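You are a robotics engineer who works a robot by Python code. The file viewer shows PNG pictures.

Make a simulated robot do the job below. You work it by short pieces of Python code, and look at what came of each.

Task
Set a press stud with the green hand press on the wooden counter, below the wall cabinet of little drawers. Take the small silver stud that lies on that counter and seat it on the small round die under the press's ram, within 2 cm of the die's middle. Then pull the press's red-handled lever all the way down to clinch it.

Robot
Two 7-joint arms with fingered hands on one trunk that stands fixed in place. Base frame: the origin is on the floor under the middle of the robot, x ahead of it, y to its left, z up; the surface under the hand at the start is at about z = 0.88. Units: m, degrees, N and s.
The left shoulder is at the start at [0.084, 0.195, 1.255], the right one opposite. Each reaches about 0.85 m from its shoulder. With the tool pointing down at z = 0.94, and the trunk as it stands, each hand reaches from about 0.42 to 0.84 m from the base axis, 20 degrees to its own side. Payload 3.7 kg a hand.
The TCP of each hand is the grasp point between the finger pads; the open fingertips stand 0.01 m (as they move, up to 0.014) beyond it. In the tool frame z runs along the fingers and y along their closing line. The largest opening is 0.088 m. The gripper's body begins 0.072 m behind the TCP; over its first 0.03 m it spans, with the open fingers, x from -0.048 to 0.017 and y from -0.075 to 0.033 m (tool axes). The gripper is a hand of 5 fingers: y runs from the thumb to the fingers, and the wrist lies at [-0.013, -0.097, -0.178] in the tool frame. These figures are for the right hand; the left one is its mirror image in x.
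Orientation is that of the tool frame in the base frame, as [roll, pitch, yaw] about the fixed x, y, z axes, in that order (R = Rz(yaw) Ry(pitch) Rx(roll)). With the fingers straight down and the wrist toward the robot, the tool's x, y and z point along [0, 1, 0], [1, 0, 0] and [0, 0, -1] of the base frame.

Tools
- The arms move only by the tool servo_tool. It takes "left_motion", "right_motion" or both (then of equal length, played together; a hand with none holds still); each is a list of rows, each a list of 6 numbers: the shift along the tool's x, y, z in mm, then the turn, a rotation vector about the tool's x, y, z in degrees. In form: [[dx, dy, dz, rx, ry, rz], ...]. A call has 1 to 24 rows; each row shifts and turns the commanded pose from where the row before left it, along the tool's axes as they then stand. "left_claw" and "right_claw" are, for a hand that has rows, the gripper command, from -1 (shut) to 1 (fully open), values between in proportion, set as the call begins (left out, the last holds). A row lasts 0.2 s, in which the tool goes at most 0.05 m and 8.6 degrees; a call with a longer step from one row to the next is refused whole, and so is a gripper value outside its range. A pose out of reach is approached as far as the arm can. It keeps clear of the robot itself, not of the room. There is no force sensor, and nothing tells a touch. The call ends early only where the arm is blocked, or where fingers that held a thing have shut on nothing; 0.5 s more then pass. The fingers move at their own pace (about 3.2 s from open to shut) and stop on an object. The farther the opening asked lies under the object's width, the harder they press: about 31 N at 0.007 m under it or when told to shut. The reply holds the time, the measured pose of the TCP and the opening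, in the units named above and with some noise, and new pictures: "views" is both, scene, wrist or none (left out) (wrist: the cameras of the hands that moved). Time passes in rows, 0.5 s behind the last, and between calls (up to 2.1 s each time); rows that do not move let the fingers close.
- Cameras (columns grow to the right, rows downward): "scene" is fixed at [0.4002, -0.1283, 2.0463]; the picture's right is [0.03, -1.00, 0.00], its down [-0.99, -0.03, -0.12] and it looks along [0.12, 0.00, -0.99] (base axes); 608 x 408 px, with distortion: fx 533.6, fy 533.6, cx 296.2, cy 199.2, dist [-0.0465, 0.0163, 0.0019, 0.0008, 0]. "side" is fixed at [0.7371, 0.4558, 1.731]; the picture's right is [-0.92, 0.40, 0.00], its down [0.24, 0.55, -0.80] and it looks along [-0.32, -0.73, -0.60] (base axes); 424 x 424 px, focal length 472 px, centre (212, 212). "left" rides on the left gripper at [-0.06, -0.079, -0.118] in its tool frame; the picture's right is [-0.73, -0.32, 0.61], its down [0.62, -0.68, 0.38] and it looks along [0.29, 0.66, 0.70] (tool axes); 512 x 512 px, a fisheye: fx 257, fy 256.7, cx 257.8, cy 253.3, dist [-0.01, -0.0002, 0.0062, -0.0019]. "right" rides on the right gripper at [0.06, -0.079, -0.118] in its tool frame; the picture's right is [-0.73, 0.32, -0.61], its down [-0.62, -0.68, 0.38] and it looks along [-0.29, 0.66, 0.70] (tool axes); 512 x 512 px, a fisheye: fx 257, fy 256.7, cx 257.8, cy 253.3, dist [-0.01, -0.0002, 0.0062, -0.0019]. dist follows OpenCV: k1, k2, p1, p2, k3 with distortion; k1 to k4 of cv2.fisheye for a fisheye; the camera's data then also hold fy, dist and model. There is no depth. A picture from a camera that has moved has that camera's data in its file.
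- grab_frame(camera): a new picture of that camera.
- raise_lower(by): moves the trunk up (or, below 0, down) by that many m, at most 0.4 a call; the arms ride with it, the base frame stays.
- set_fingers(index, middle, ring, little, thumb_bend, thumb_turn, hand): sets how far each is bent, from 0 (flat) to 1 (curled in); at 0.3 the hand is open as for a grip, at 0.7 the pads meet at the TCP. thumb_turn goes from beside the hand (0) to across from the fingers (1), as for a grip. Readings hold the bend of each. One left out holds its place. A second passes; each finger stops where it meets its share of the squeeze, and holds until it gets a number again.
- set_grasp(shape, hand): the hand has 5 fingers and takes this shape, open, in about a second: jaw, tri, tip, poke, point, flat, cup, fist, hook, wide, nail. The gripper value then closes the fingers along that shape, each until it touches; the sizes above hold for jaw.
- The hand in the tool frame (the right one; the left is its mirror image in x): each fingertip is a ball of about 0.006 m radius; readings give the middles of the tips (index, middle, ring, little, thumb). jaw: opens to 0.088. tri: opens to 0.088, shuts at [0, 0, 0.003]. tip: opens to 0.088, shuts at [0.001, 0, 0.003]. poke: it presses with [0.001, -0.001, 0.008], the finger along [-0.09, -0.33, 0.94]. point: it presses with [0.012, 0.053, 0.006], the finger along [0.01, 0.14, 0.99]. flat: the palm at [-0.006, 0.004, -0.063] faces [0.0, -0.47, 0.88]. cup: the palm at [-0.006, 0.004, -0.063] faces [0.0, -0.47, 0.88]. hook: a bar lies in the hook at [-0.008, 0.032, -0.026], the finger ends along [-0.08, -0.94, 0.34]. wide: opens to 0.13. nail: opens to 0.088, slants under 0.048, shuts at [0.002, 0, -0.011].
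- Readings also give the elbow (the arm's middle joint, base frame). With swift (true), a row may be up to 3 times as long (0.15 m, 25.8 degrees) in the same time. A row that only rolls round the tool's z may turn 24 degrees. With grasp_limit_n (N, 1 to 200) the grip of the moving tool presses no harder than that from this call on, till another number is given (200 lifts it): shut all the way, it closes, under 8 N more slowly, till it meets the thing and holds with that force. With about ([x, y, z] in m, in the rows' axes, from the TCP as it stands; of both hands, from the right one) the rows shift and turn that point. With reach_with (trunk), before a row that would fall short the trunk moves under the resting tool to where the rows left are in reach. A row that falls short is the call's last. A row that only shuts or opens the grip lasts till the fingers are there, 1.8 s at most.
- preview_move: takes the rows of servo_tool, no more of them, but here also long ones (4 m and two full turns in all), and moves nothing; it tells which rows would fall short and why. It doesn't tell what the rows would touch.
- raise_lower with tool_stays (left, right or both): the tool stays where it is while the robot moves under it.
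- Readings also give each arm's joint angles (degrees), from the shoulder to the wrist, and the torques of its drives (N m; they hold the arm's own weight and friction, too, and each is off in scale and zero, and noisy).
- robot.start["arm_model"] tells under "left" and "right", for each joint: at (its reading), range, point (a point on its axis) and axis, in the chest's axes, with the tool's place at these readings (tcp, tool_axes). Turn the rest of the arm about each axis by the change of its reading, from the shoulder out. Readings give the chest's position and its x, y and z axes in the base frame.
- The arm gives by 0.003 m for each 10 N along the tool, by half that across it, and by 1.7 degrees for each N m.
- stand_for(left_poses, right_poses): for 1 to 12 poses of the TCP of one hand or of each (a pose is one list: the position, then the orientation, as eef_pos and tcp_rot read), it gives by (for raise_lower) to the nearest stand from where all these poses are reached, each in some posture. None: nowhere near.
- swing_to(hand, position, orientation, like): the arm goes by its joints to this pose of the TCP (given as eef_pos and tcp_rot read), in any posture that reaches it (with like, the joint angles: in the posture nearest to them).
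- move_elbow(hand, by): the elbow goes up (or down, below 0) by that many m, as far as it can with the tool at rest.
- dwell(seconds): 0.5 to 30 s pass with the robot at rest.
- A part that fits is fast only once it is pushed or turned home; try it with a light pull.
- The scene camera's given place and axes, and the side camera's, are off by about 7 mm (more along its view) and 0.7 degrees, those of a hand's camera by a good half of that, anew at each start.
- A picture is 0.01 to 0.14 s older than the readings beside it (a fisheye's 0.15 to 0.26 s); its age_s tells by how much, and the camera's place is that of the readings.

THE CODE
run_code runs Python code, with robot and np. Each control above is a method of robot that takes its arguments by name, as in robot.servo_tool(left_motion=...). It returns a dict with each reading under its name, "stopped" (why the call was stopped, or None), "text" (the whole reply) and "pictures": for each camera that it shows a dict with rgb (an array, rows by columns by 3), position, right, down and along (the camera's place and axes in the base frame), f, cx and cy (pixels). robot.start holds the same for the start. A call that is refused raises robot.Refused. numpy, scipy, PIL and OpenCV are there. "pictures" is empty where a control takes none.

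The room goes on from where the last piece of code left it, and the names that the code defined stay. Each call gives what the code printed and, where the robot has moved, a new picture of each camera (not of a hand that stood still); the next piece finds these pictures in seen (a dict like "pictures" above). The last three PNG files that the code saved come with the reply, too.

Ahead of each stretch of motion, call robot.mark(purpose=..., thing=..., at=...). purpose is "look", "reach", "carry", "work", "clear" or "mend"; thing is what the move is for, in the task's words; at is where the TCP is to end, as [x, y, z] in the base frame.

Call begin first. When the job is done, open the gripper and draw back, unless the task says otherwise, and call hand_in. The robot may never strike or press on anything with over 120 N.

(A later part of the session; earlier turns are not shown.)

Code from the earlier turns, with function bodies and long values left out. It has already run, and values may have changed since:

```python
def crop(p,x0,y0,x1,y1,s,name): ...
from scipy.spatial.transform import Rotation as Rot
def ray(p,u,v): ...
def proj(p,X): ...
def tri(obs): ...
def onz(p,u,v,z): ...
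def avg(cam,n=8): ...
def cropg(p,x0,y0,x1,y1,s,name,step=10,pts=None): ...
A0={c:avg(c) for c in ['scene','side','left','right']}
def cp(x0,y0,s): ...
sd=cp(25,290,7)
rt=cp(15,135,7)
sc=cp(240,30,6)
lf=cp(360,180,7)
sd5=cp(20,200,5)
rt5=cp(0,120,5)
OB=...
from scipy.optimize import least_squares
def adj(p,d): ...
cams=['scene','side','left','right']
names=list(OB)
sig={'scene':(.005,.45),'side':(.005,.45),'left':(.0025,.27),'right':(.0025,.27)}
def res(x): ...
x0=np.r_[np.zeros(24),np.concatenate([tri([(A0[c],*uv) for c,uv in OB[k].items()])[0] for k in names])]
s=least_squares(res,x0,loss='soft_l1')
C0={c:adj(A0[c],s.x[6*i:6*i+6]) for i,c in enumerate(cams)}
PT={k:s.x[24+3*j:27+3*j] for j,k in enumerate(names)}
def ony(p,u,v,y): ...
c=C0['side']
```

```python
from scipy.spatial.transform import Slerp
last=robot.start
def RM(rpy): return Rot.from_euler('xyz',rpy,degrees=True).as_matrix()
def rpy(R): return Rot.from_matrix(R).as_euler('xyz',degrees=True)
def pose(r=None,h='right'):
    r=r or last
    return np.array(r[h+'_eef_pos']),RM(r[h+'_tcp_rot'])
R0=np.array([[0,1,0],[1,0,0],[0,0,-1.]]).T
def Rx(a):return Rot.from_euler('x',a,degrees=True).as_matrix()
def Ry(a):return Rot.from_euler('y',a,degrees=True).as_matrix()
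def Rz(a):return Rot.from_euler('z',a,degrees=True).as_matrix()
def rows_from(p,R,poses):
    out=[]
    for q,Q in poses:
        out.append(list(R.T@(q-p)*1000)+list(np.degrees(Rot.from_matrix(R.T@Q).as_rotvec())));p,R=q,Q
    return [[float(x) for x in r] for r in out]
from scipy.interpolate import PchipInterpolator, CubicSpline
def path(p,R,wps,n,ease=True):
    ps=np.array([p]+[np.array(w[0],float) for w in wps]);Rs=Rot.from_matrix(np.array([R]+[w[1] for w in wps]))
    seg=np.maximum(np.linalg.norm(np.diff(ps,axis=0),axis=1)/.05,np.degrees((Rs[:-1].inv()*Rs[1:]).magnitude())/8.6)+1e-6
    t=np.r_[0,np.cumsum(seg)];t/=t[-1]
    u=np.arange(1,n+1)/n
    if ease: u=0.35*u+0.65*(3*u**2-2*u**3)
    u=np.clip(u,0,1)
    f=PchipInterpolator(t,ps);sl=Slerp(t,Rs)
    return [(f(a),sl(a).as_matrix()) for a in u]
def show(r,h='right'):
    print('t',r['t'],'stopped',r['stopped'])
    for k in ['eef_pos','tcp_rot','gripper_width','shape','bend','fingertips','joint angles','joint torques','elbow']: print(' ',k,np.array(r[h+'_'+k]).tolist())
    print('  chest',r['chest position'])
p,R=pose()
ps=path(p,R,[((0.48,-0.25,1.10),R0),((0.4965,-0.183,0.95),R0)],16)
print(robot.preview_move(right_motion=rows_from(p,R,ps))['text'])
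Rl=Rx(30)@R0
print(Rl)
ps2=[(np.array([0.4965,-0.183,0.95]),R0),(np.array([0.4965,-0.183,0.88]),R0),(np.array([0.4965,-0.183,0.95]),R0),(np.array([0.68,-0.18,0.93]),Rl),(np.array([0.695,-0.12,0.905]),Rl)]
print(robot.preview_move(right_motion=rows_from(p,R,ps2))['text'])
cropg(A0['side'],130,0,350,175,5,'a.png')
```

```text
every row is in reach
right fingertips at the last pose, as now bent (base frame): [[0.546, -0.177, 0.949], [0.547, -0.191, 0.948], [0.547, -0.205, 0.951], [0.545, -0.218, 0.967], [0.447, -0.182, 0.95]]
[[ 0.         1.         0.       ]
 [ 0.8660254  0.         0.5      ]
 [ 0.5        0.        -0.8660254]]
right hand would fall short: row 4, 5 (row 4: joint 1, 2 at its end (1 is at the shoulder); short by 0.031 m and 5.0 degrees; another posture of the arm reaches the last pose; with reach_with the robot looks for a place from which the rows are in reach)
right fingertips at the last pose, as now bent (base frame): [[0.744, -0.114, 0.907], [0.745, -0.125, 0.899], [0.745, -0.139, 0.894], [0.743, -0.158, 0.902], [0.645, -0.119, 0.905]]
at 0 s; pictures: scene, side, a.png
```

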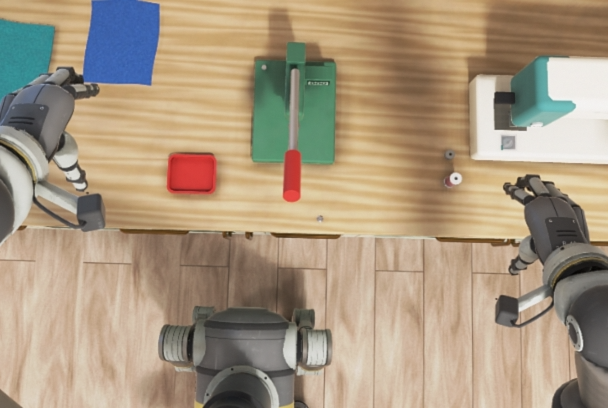

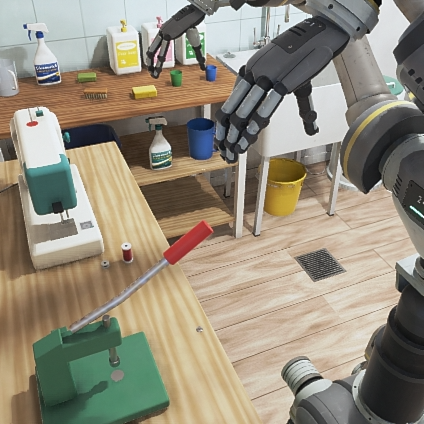

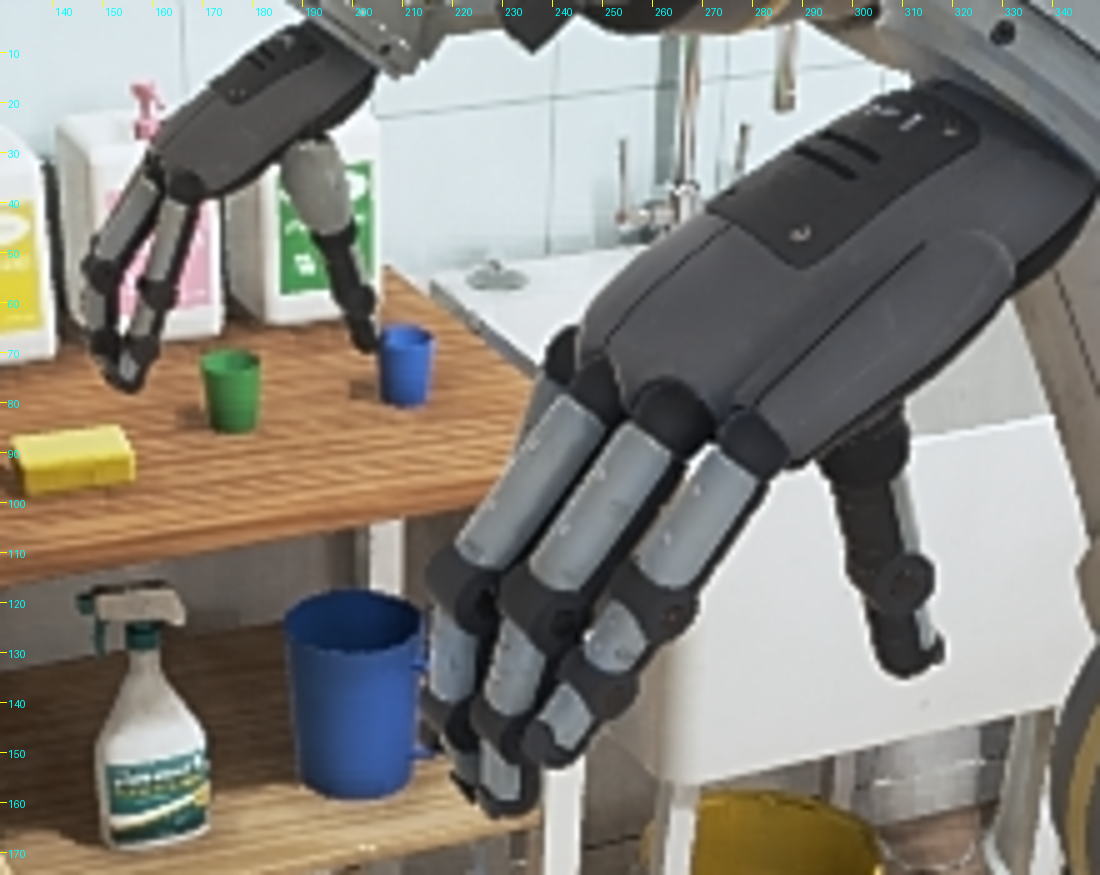

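```python
AM=robot.start['arm_model']
def fk(q,h='right',r=None):
    r=r or last
    m=AM[h];R=np.eye(3);t=np.zeros(3);pts=[]
    for i in range(7):
        a=np.array(m['axis'][i]);a=a/np.linalg.norm(a);P_=np.array(m['point'][i])
        pts.append(R@P_+t)
        Ri=Rot.from_rotvec(a*np.radians(q[i]-m['at'][i])).as_matrix()
        t=R@(P_-Ri@P_)+t;R=R@Ri
    Cc=np.array(r['chest axes']).T;c=np.array(r['chest position'])
    return c+Cc@(R@np.array(m['tcp'])+t),Cc@R@np.array(m['tool_axes']).T,[c+Cc@x for x in pts]
RG=np.array(AM['right']['range'])
def ik(p,R,q0,h='right',w=1e-4,qn=None,r=None):
    qn=np.array(q0 if qn is None else qn,float)
    def f(q):
        a,B,_=fk(q,h,r)
        return np.r_[(a-p)*10,Rot.from_matrix(B@R.T).as_rotvec()*2,w*(q-qn)]
    s=least_squares(f,np.clip(q0,RG[:,0]+1,RG[:,1]-1),bounds=(RG[:,0],RG[:,1]))
    return s.x,np.linalg.norm(s.fun[:6])
print(fk(last['right_joint angles'])[:2])
rng=np.random.default_rng(0)
for name,(pp,RR) in {'pick':(np.array([.4965,-.183,.95]),R0),'place':(np.array([.695,-.12,.905]),Rl)}.items():
    print(name)
    sol=[]
    for i in range(40):
        q,e=ik(pp,RR,rng.uniform(RG[:,0],RG[:,1]),w=2e-5)
        if e<1e-3: sol.append(q)
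    for q in sorted(sol,key=lambda q:(q[5]>0,q[1])): print(q.round(0),fk(q)[2][3].round(3),np.min(np.minimum(q-RG[:,0],RG[:,1]-q)).round())
```

```text
(array([ 0.45092185, -0.39093046,  1.39669836]), array([[-4.15816859e-04,  1.00004550e+00,  1.98789732e-04],
       [ 9.99999255e-01,  4.37845061e-04,  1.18170087e-03],
       [ 1.16888188e-03,  1.99327276e-04, -1.00004491e+00]]))
pick
[ 18. -23.  15. 127. -14. -95. -25.] [ 0.174 -0.072  0.958] 0.0
[ 16. -11.   7. 127.  -7. -98. -12.] [ 0.165 -0.133  0.937] 12.0
[ 16.  13.  -8. 127.   8. -97.  14.] [ 0.166 -0.267  0.939] 17.0
[ 28.  42. -32. 127.  24. -88.  46.] [ 0.2   -0.407  1.024] 17.0
[ 112.   50. -135.  127.   33.  -57.  101.] [ 0.309 -0.438  1.296] 12.0
[ 52.  57. -63. 127.  31. -78.  66.] [ 0.238 -0.458  1.119] 17.0
[ 62.  59. -75. 127.  32. -74.  72.] [ 0.25  -0.465  1.15 ] 17.0
[ 64.  59. -78. 127.  32. -74.  73.] [ 0.252 -0.466  1.155] 17.0
[ 79.  60. -95. 127.  33. -69.  80.] [ 0.268 -0.467  1.195] 17.0
[ 72.  60. -87. 127.  33. -71.  76.] [ 0.261 -0.467  1.175] 17.0
[-66. 131.  43. 127.  33. -56. 102.] [ 0.312 -0.434  1.304] 0.0
[-66. 131.  43. 127.  33. -56. 102.] [ 0.312 -0.434  1.304] 0.0
[-52. 147.  22. 127.  27. -45. 125.] [ 0.342 -0.367  1.378] 0.0
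[  22.   34.  -23.  127. -160.   92. -143.] [ 0.187 -0.372  0.991] 4.0
[  27.   41.  -31.  127. -157.   89. -135.] [ 0.198 -0.403  1.02 ] 7.0
[  48.   55.  -58.  127. -150.   79. -117.] [ 0.233 -0.454  1.107] 14.0
[  94.   57. -113.  127. -146.   64.  -92.] [ 0.285 -0.461  1.236] 17.0
[ -52.  147.   22.  127. -153.   45.  -55.] [ 0.342 -0.367  1.378] 0.0
place
[ 46. -16.  31.  72.   7. -74. -14.] [ 0.309 -0.117  1.021] 7.0
[ 45. -15.  28.  72.   9. -74. -12.] [ 0.307 -0.123  1.018] 8.0
[ 41.  -2.   7.  72.  24. -70.   3.] [ 0.296 -0.19   0.997] 21.0
[ 41.  -0.   5.  72.  25. -69.   4.] [ 0.296 -0.195  0.997] 23.0
[ 41.   2.   1.  72.  28. -68.   7.] [ 0.295 -0.208  0.997] 25.0
[ 41.   6.  -5.  72.  32. -66.  11.] [ 0.294 -0.229  0.998] 29.0
[ 41.   7.  -6.  72.  33. -65.  12.] [ 0.295 -0.233  0.999] 30.0
[ 42.  12. -13.  72.  37. -63.  16.] [ 0.295 -0.255  1.004] 35.0
[ 101.   26. -141.   72.  -13.   -0.  172.] [ 0.391 -0.325  1.256] 0.0
[ 101.   26. -141.   72.    1.   -0.  157.] [ 0.391 -0.325  1.256] 6.0
[ 101.   26. -141.   72.    7.   -0.  152.] [ 0.391 -0.325  1.256] 6.0
[ 101.   26. -141.   72.   29.   -0.  129.] [ 0.391 -0.325  1.256] 6.0
[ 101.   26. -141.   72.   41.   -0.  117.] [ 0.391 -0.325  1.256] 6.0
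[ 51.  28. -44.  72.  54. -48.  33.] [ 0.311 -0.334  1.054] 51.0
[ 56.  32. -54.  72.  59. -43.  38.] [ 0.319 -0.349  1.074] 55.0
[  92.   33. -122.   72.   82.  -11.   62.] [ 0.375 -0.354  1.217] 25.0
[  92.   33. -121.   72.   82.  -11.   62.] [ 0.374 -0.355  1.217] 26.0
[  92.   33. -120.   72.   82.  -12.   61.] [ 0.373 -0.356  1.214] 27.0
[ 63.  35. -69.  72.  65. -36.  43.] [ 0.33  -0.364  1.106] 58.0
[100. -21. 139.  72. 129.  52. 108.] [ 0.401 -0.092  1.253] 2.0
[103. -18. 147.  72. 125.  47. 103.] [ 0.406 -0.111  1.268] 0.0
[103. -18. 147.  72. 125.  47. 103.] [ 0.406 -0.111  1.268] 0.0
[  47.   24.  -34.   72. -130.   53. -152.] [ 0.305 -0.314  1.035] 20.0
[ 102.   25. -143.   72.   94.    1.   66.] [ 0.393 -0.321  1.26 ] 4.0
[ 101.   26. -141.   72.  127.    0.   32.] [ 0.391 -0.325  1.256] 6.0
[ 101.   26. -141.   72. -164.    0.  -37.] [ 0.391 -0.325  1.256] 0.0
[ 101.   26. -141.   72. -158.    0.  -43.] [ 0.391 -0.325  1.256] 6.0
[  99.   28. -136.   72.  -93.    3. -112.] [ 0.387 -0.334  1.247] 11.0
[  99.   28. -136.   72.  -93.    3. -112.] [ 0.387 -0.334  1.246] 11.0
[  81.   36. -100.   72. -105.   22. -126.] [ 0.356 -0.369  1.172] 46.0
[  71.   37.  -82.   72. -111.   30. -132.] [ 0.341 -0.37   1.134] 40.0
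at 0 s; pictures: none, as the robot has not moved
```

```python
def segd(P_,a,b):
    a=np.array(a);b=np.array(b);t=np.clip((P_-a)@(b-a)/((b-a)@(b-a)),0,1);return np.linalg.norm(P_-a-t[:,None]*(b-a),axis=1)
import itertools
handpts=np.array([[x,y,z] for x in(-.048,.02) for y in(-.057,0,.06) for z in(-.109,-.05,.009)]+[[.06,-.079,-.118],[-.013,-.097,-.178],[-.013,-.05,-.13]])
def levd(p,R):
    W=p+handpts@R.T
    return np.minimum(segd(W,(.502,-.12,1.226),(.667,-.12,1.112)),segd(W,(.667,-.12,1.112),(.757,-.12,1.075))).min()
qs=np.array(last['right_joint angles'])
for tgt,like in [((.4965,-.183,.97),[45,55,-52,127,30,-80,60]),((.49,-.21,.99),[45,55,-52,127,30,-80,60]),((.48,-.26,1.03),[35,60,-45,127,35,-85,55])]:
    qt,e=ik(np.array(tgt),R0,like);print(tgt,qt.round(),e)
    for a in np.linspace(0,1,11):
        p_,R_,pts=fk(qs+(qt-qs)*a);print('  ',p_.round(3),np.degrees(Rot.from_matrix(R_@R0.T).as_rotvec()).round(),pts[3].round(2),round(levd(p_,R_),3))
```

```text
(0.4965, -0.183, 0.97) [ 46.  54. -52. 128.  32. -83.  61.] 1.8124398085450795e-06
   [ 0.451 -0.391  1.397] [ 0. -0.  0.] [ 0.07 -0.45  1.47] 0.299
   [ 0.448 -0.434  1.337] [ 1.  3. -6.] [ 0.07 -0.48  1.43] 0.316
   [ 0.447 -0.461  1.274] [  1.   7. -10.] [ 0.07 -0.5   1.39] 0.328
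   [ 0.447 -0.471  1.211] [  1.  10. -13.] [ 0.08 -0.52  1.35] 0.318
   [ 0.451 -0.465  1.15 ] [  1.  12. -14.] [ 0.09 -0.53  1.31] 0.291
   [ 0.458 -0.444  1.096] [  0.  14. -14.] [ 0.11 -0.53  1.26] 0.262
   [ 0.466 -0.411  1.049] [ -1.  14. -13.] [ 0.13 -0.52  1.22] 0.232
   [ 0.476 -0.366  1.012] [ -1.  12. -11.] [ 0.15 -0.51  1.19] 0.202
   [ 0.486 -0.312  0.986] [-2. 10. -8.] [ 0.18 -0.5   1.15] 0.177
   [ 0.494 -0.25   0.972] [-1.  5. -4.] [ 0.21 -0.48  1.12] 0.143
   [ 0.497 -0.183  0.97 ] [ 0. -0.  0.] [ 0.23 -0.45  1.1 ] 0.1
(0.49, -0.21, 0.99) [ 46.  60. -49. 131.  37. -81.  59.] 3.6907475697200214e-06
   [ 0.451 -0.391  1.397] [ 0. -0.  0.] [ 0.07 -0.45  1.47] 0.299
   [ 0.448 -0.431  1.341] [ 1.  3. -5.] [ 0.07 -0.48  1.43] 0.314
   [ 0.446 -0.455  1.282] [  1.   6. -10.] [ 0.07 -0.5   1.4 ] 0.323
   [ 0.446 -0.465  1.223] [  1.   9. -12.] [ 0.08 -0.51  1.36] 0.318
   [ 0.448 -0.461  1.167] [  0.  11. -13.] [ 0.09 -0.52  1.32] 0.292
   [ 0.454 -0.443  1.116] [ -0.  12. -13.] [ 0.1  -0.53  1.28] 0.264
   [ 0.462 -0.414  1.072] [ -1.  12. -12.] [ 0.12 -0.53  1.24] 0.234
   [ 0.471 -0.375  1.036] [ -2.  11. -10.] [ 0.14 -0.52  1.21] 0.205
   [ 0.479 -0.326  1.01 ] [-2.  9. -7.] [ 0.17 -0.51  1.18] 0.178
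   [ 0.487 -0.271  0.995] [-1.  5. -4.] [ 0.19 -0.49  1.15] 0.152
   [ 0.49 -0.21  0.99] [-0. -0. -0.] [ 0.22 -0.47  1.12] 0.104
(0.48, -0.26, 1.03) [ 40.  68. -35. 133.  47. -79.  53.] 9.425448274876651e-06
   [ 0.451 -0.391  1.397] [ 0. -0.  0.] [ 0.07 -0.45  1.47] 0.299
   [ 0.448 -0.422  1.348] [ 0.  3. -4.] [ 0.07 -0.47  1.44] 0.306
   [ 0.447 -0.441  1.297] [ 0.  5. -7.] [ 0.07 -0.49  1.41] 0.313
   [ 0.446 -0.45   1.247] [-0.  7. -9.] [ 0.08 -0.51  1.37] 0.315
   [ 0.448 -0.449  1.2  ] [ -1.   9. -10.] [ 0.08 -0.52  1.34] 0.294
   [ 0.451 -0.437  1.155] [ -1.  10. -10.] [ 0.09 -0.53  1.3 ] 0.269
   [ 0.457 -0.416  1.116] [-2. 10. -9.] [ 0.11 -0.53  1.27] 0.242
   [ 0.463 -0.387  1.083] [-2.  9. -7.] [ 0.12 -0.53  1.24] 0.215
   [ 0.47  -0.351  1.058] [-2.  7. -5.] [ 0.14 -0.52  1.21] 0.189
   [ 0.476 -0.308  1.04 ] [-1.  4. -3.] [ 0.16 -0.51  1.18] 0.167
   [ 0.48 -0.26  1.03] [-0. -0. -0.] [ 0.18 -0.5   1.15] 0.13
at 0 s; pictures: none, as the robot has not moved
```

```python
robot.mark(purpose="reach",thing="small silver stud",at=[0.4965,-0.183,0.88])
last=robot.set_grasp(shape='nail',hand='right');show(last)
last=robot.swing_to(hand='right',position=[0.49,-0.21,0.99],orientation=[180,0,90],like=[46,60,-49,131,37,-81,59]);show(last);print(last['text'])
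```

```text
t 0.9 stopped None
  eef_pos [0.4517, -0.3908, 1.3959]
  tcp_rot [-180.0, 0.1, 90.0]
  gripper_width 0.086
  shape nail
  bend [0.31, 0.9, 0.92, 0.93, 0.33, 0.97]
  fingertips [[0.001, 0.0484, 0.0015], [-0.0079, -0.0038, -0.0351], [-0.0209, -0.0072, -0.0433], [-0.0314, -0.0068, -0.0467], [-0.0002, -0.0496, 0.0006]]
  joint angles [18.4, 128.1, 12.6, 97.4, 123.5, -70.7, 14.4]
  joint torques [5.5, 10.55, 6.7, -4.05, -0.1, 0.43, -0.07]
  elbow [0.0691, -0.4532, 1.4658]
  chest [0.0634, -0.0002, 1.2573]
t 3.8 stopped None
  eef_pos [0.4892, -0.2091, 0.9903]
  tcp_rot [-179.7, 0.1, 90.0]
  gripper_width 0.086
  shape nail
  bend [0.31, 0.93, 0.95, 0.96, 0.3, 0.97]
  fingertips [[0.001, 0.0484, 0.0015], [-0.0084, -0.0036, -0.0382], [-0.0214, -0.0057, -0.0461], [-0.0309, -0.007, -0.0519], [-0.0002, -0.0496, 0.0006]]
  joint angles [44.3, 59.2, -47.3, 130.6, 36.9, -82.2, 58.4]
  joint torques [10.12, 6.55, 7.39, 2.89, -0.3, 0.19, -0.05]
  elbow [0.2135, -0.467, 1.1165]
  chest [0.064, -0.0, 1.2577]
t: 3.8
left_eef_pos: [0.5256, 0.092, 1.5063]
left_tcp_rot: [179.9, 0.0, 90.1]
left_gripper_width: 0.0876
left_shape: jaw
left_bend: [0.3, 0.3, 0.3, 0.3, 0.3, 0.97]
left_fingertips: [[-0.0048, 0.049, 0.0023], [0.0089, 0.0502, 0.0035], [0.0231, 0.0501, -0.0001], [0.0365, 0.0474, -0.0157], [-0.0006, -0.05, 0.0006]]
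left_joint angles: [140.0, 23.6, -76.2, 70.5, -89.8, 107.4, -132.3]
left_joint torques: [12.81, -2.44, 2.7, -2.63, 0.02, -0.36, 0.02]
left_elbow: [0.3104, 0.3009, 1.4776]
right_eef_pos: [0.4892, -0.2091, 0.9903]
right_tcp_rot: [-179.7, 0.1, 90.0]
right_gripper_width: 0.086
right_shape: nail
right_bend: [0.31, 0.93, 0.95, 0.96, 0.3, 0.97]
right_fingertips: [[0.001, 0.0484, 0.0015], [-0.0084, -0.0036, -0.0382], [-0.0214, -0.0057, -0.0461], [-0.0309, -0.007, -0.0519], [-0.0002, -0.0496, 0.0006]]
right_joint angles: [44.3, 59.2, -47.3, 130.6, 36.9, -82.2, 58.4]
right_joint torques: [10.12, 6.55, 7.39, 2.89, -0.3, 0.19, -0.05]
right_elbow: [0.2135, -0.467, 1.1165]
trunk travel left (down, up): [-0.273, 0.143]
chest position: [0.064, -0.0, 1.2577]
chest axes: [[0.9935, 0.0001, -0.1137], [-0.0001, 1.0, 0.0], [0.1137, 0.0, 0.9935]]
at 4 s; pictures: scene, right, side
```

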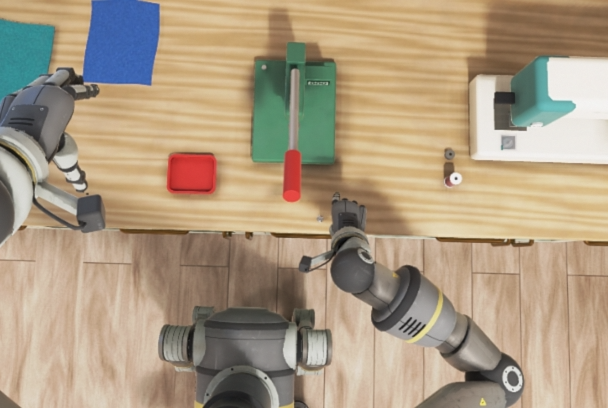

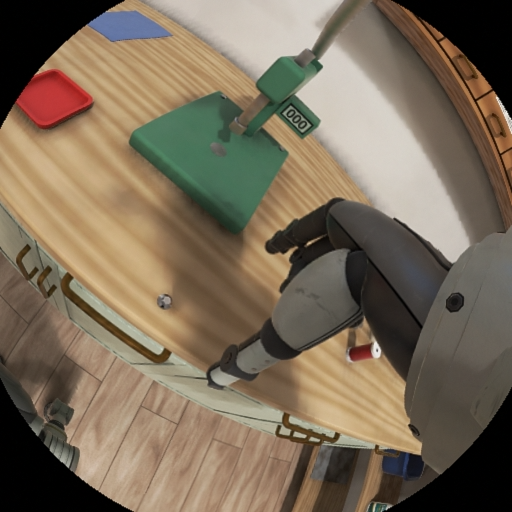

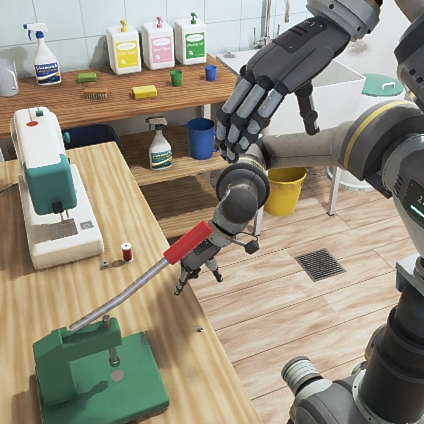

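```python
L1=last
A1={c:avg(c) for c in ['scene','side','left','right']}
cropg(A1['right'],145,281,185,321,22,'a.png',5)
cropg(A1['right'],120,30,340,240,5,'b.png')
cropg(A1['right'],190,180,400,400,5,'c.png')
print(proj(A1['right'],PT['stud']),proj(A1['right'],PT['die']))
```

```text
[163.7731935  303.16863268] [218.11004541 149.78779186]
at 4 s; pictures: a.png, b.png, c.png
```

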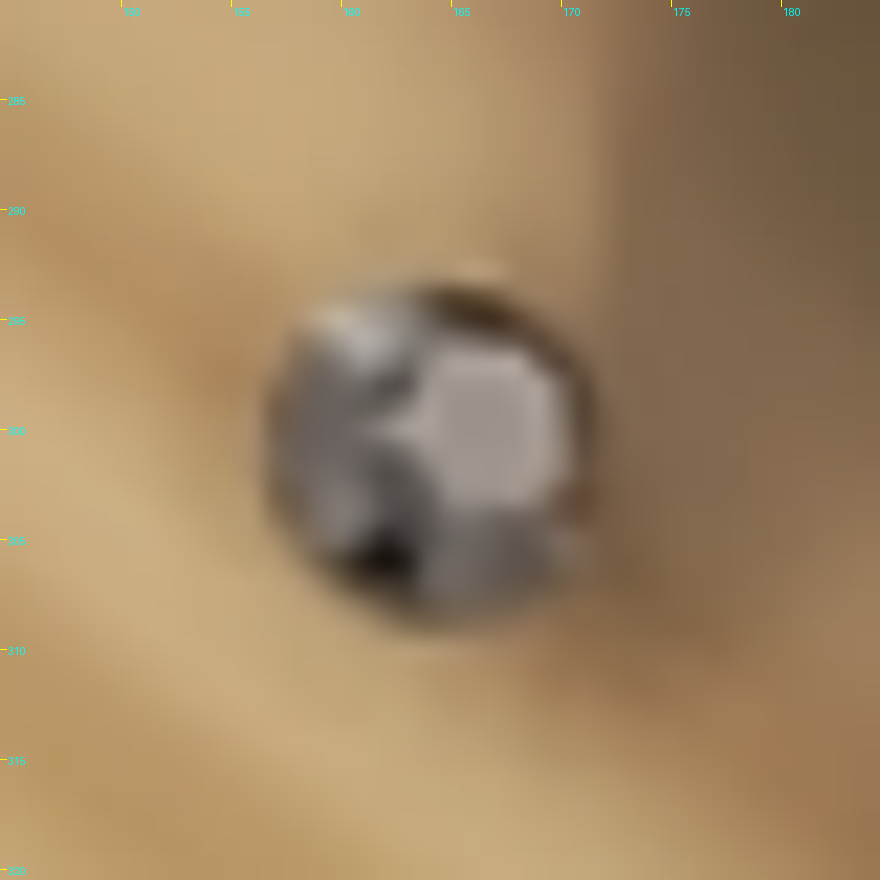

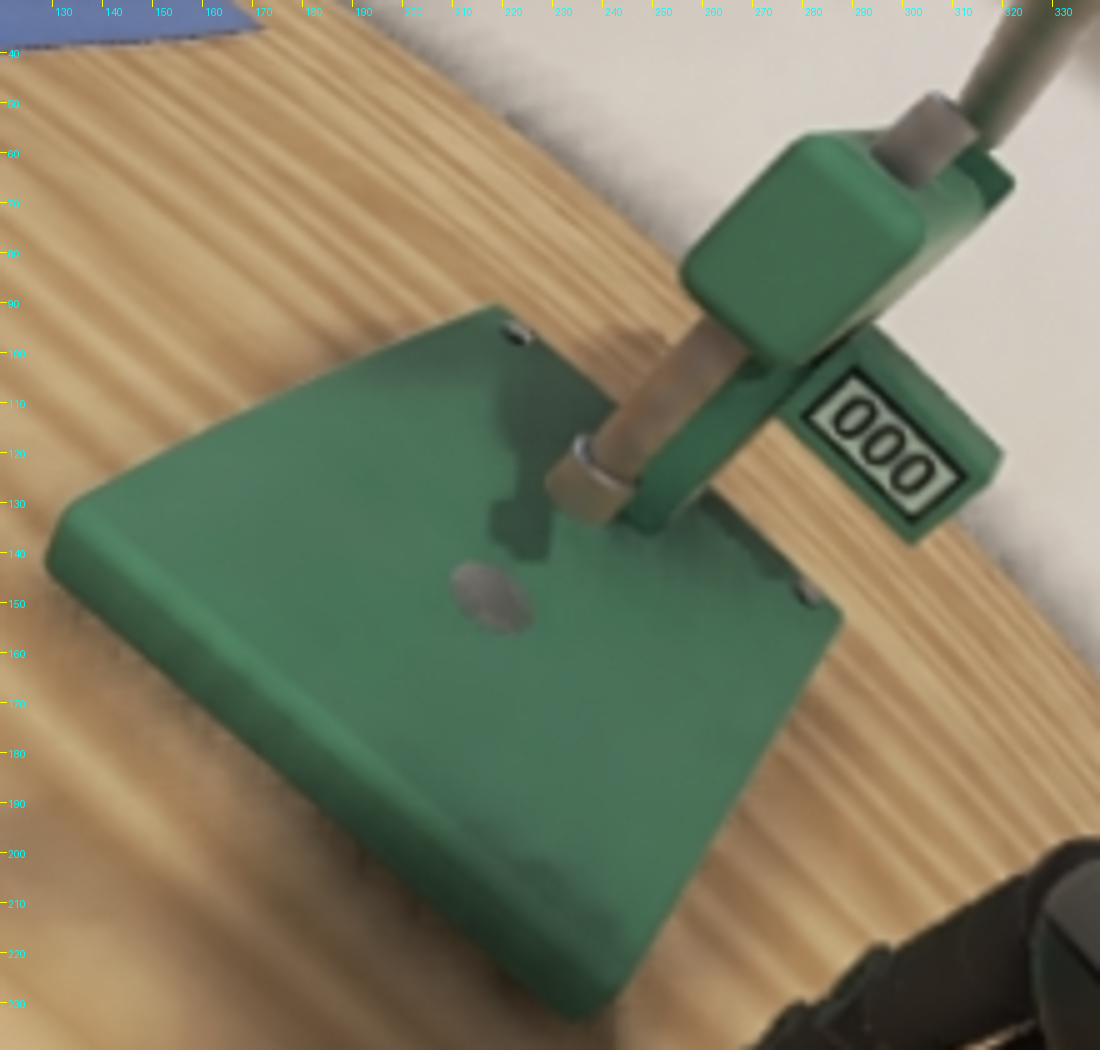

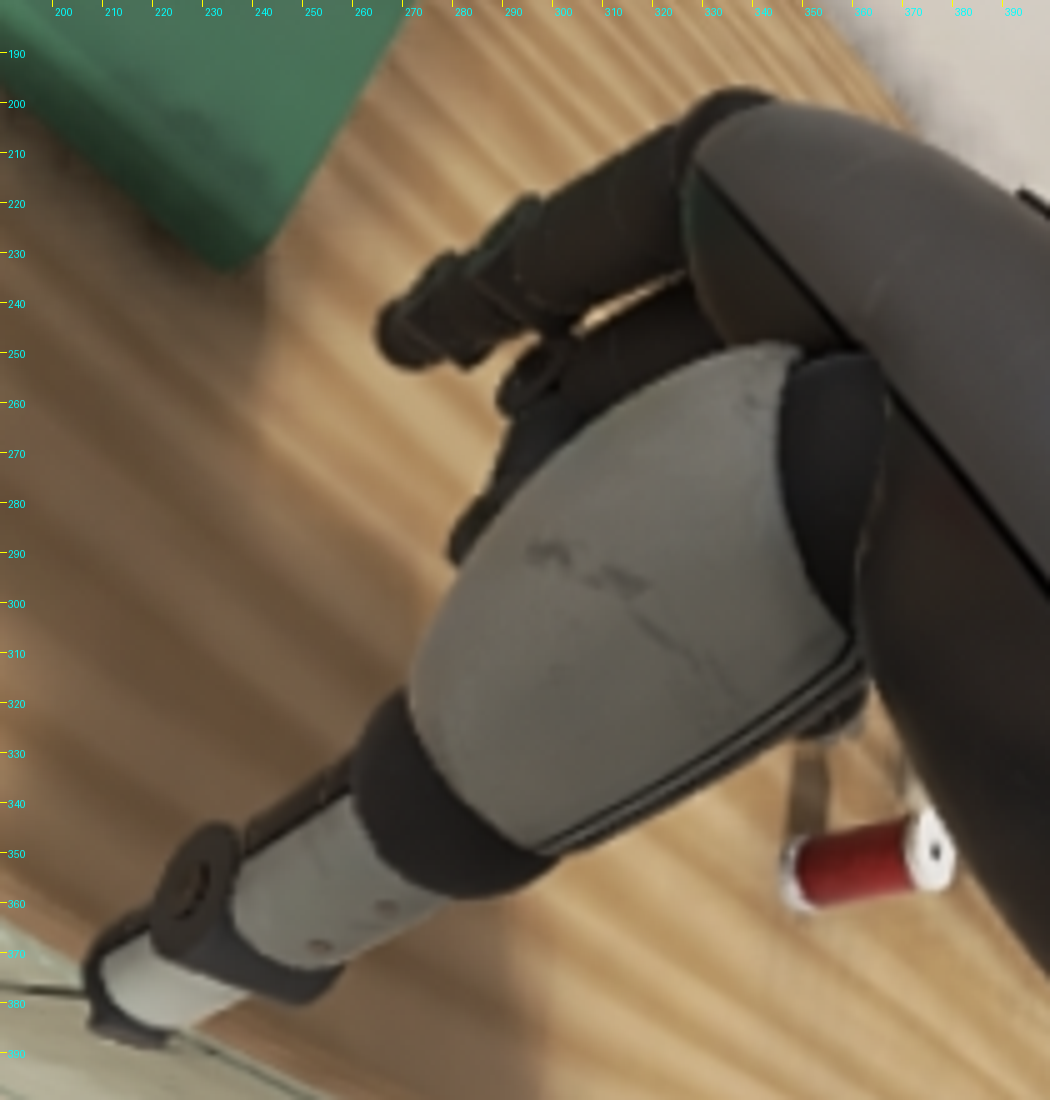

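```python
CMD=(np.array([0.49,-0.21,0.99]),R0.copy())
def go(wps,n,claw=None,ease=True,pre=0,post=0,**kw):
    global last,CMD
    ps=path(CMD[0],CMD[1],wps,n,ease)
    rows=[[0.]*6]*pre+rows_from(CMD[0],CMD[1],ps)+[[0.]*6]*post
    a=dict(right_motion=rows,**kw)
    if claw is not None:a['right_claw']=claw
    last=robot.servo_tool(**a);CMD=ps[-1]
    show(last);p,R=pose();print('  err mm',((p-CMD[0])*1000).round(1),'deg',np.degrees(Rot.from_matrix(R@CMD[1].T).as_rotvec()).round(2))
    return last
def cl(w):return 2*w/0.088-1
go([((0.4965,-0.1815,0.912),R0)],9,claw=cl(0.026))
L2=last
A2={c:avg(c) for c in ['scene','side','left','right']}
u,v=proj(A2['right'],PT['stud']).round().astype(int)
cropg(A2['right'],u-25,v-25,u+25,v+25,18,'a.png',5)
p,R=pose();tips=p+np.array(last['right_fingertips'])@R.T
cropg(A2['right'],180,230,330,380,7,'b.png',pts=proj(A2['right'],tips))
cropg(A2['side'],160,260,240,345,12,'c.png',pts=proj(C0['side'],tips))
```

```text
t 6.0 stopped None
  eef_pos [0.4961, -0.1821, 0.9117]
  tcp_rot [179.9, 0.0, 89.9]
  gripper_width 0.0257
  shape nail
  bend [0.7, 0.93, 0.95, 0.96, 0.5, 1.0]
  fingertips [[0.0007, 0.0186, -0.0101], [-0.0069, -0.0034, -0.0389], [-0.0214, -0.0057, -0.0461], [-0.03, -0.0067, -0.0516], [0.0012, -0.0203, -0.0115]]
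  joint angles [37.9, 52.0, -52.9, 123.8, 23.7, -76.8, 60.3]
  joint torques [10.17, 5.53, 6.67, 4.12, -0.47, 0.25, -0.01]
  elbow [0.2149, -0.4428, 1.074]
  chest [0.0645, 0.0009, 1.2584]
  err mm [-0.4 -0.6 -0.3] deg [-0.  -0.1 -0.1]
at 6 s; pictures: scene, right, side, a.png, b.png, c.png
```

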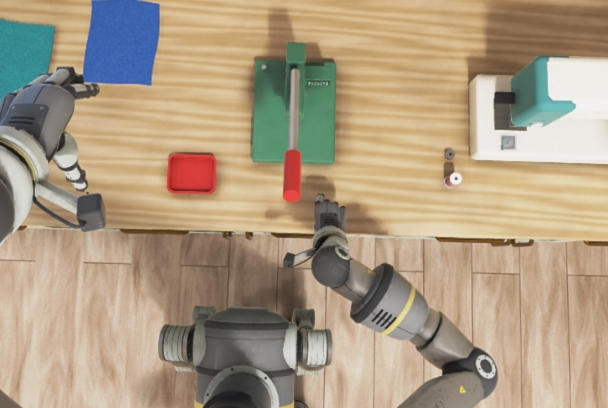

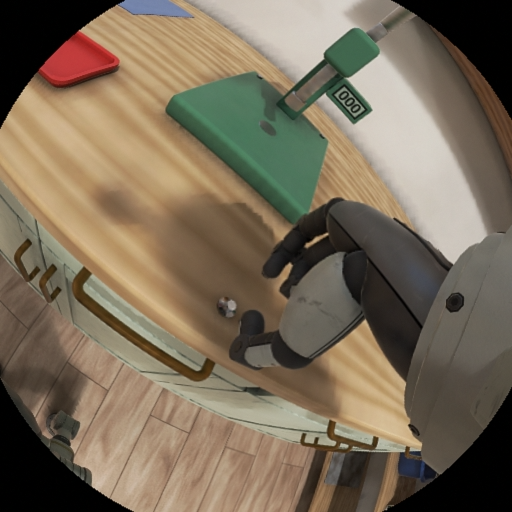

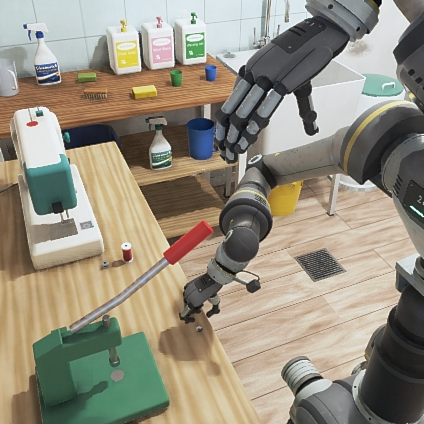

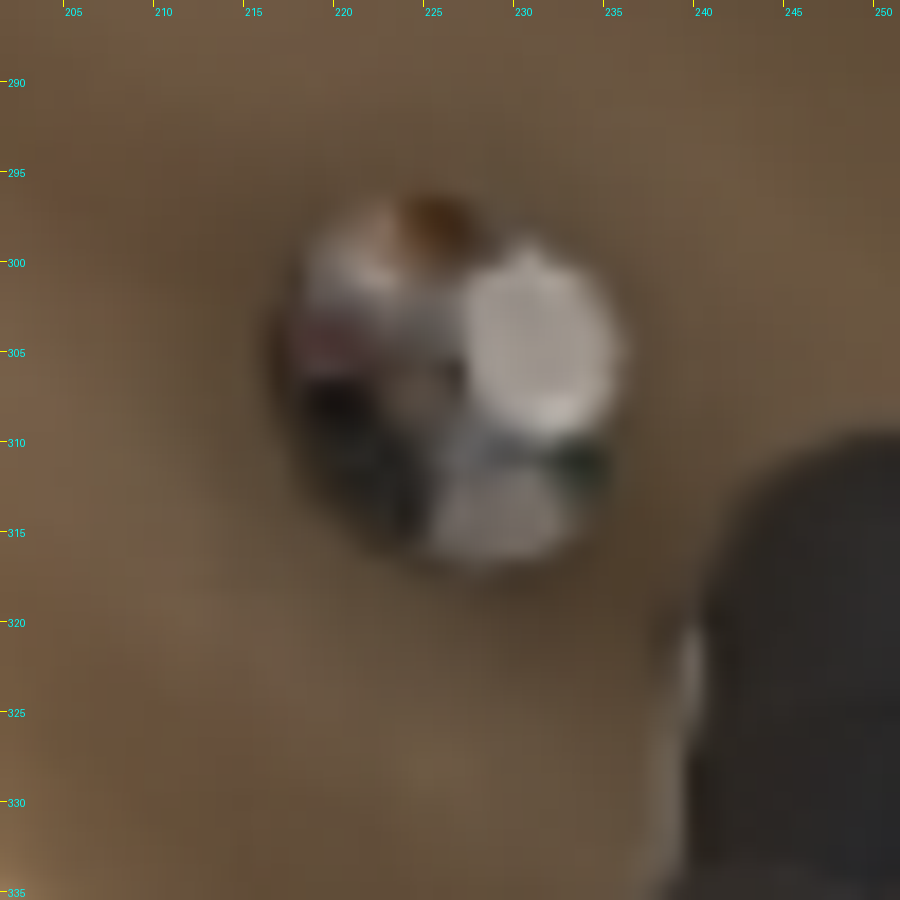

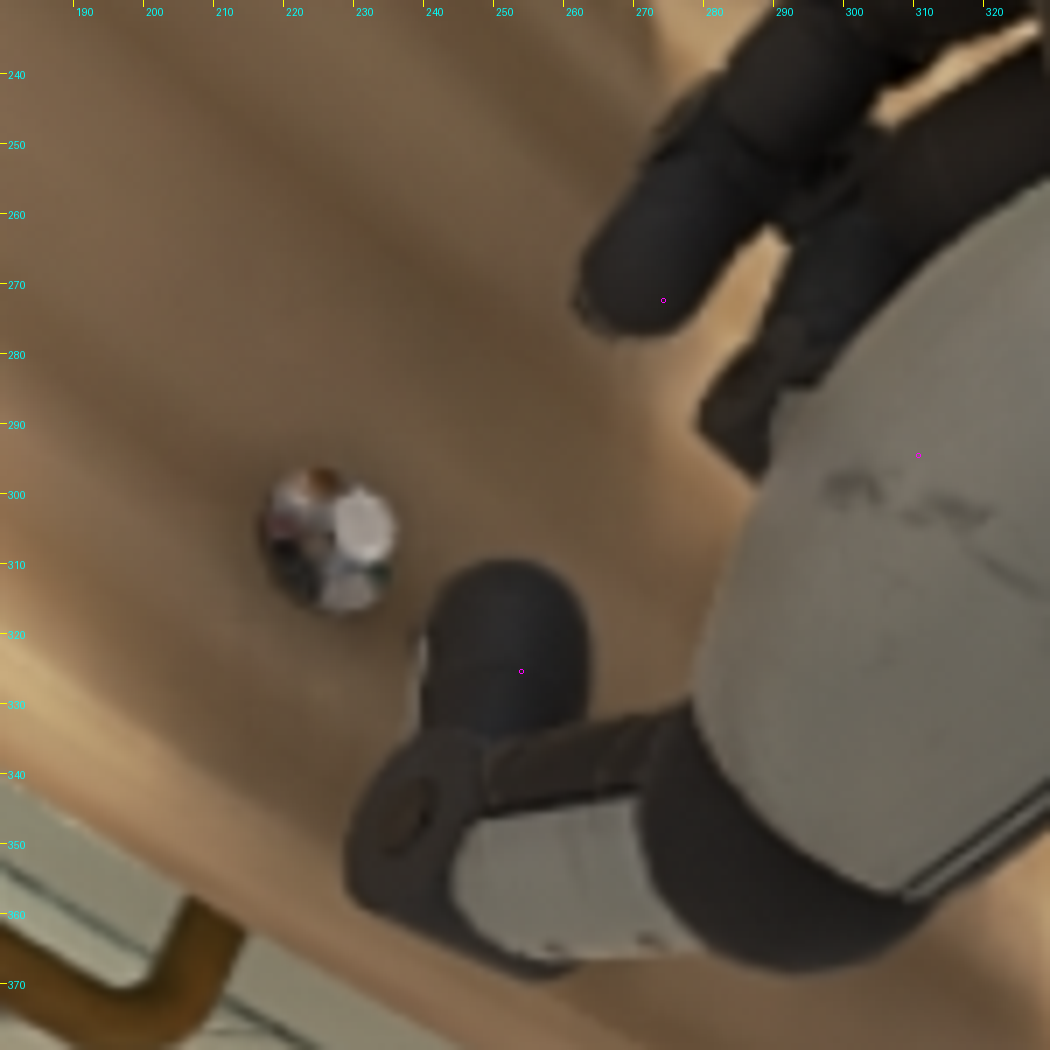

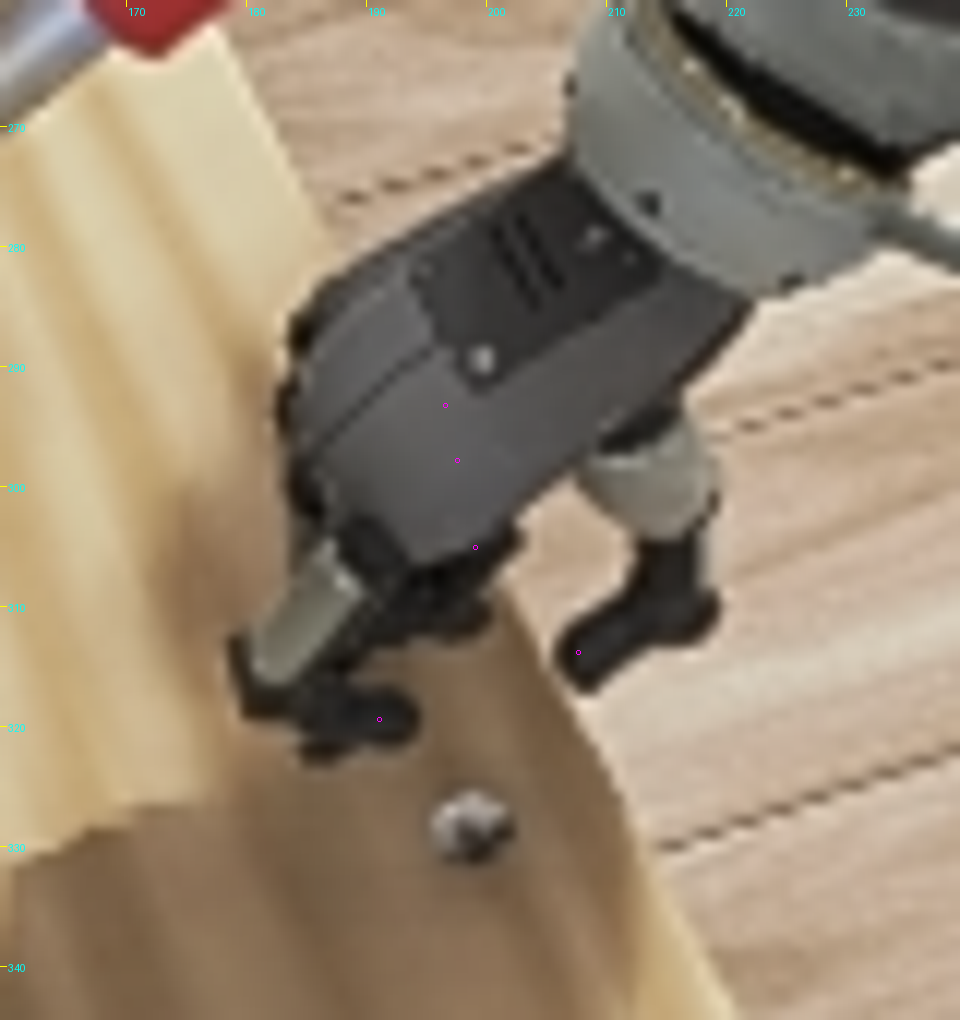

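```python
cropg(A2['right'],160,10,400,230,5,'a.png')
p,R=pose(L1);tips=p+np.array(L1['right_fingertips'])@R.T
cropg(A1['right'],195,225,315,395,6,'b.png',pts=proj(A1['right'],tips))
print(proj(A1['right'],tips))
cropg(A2['left'],440,255,512,335,12,'c.png')
for A,L in((A0,robot.start),(A1,L1),(A2,L2)):
    p,R=pose(L);c=A['right'];print((R.T@(c['position']-p)).round(4),(R.T@c['right']).round(4),(R.T@c['along']).round(4))
```

```text
[[273.42009484 244.93150075]
 [309.09833853 293.7861011 ]
 [336.4683331  306.88515817]
 [355.94703902 315.66913003]
 [220.09596497 374.43049093]]
[ 0.0584 -0.0786 -0.1173] [-0.7258  0.3226 -0.6074] [-0.2898  0.6576  0.6955]
[ 0.0585 -0.0798 -0.1168] [-0.7258  0.3222 -0.6077] [-0.29    0.6578  0.6951]
[ 0.0604 -0.0793 -0.1166] [-0.7254  0.3225 -0.6081] [-0.2893  0.6586  0.6946]
at 6 s; pictures: a.png, b.png, c.png
```

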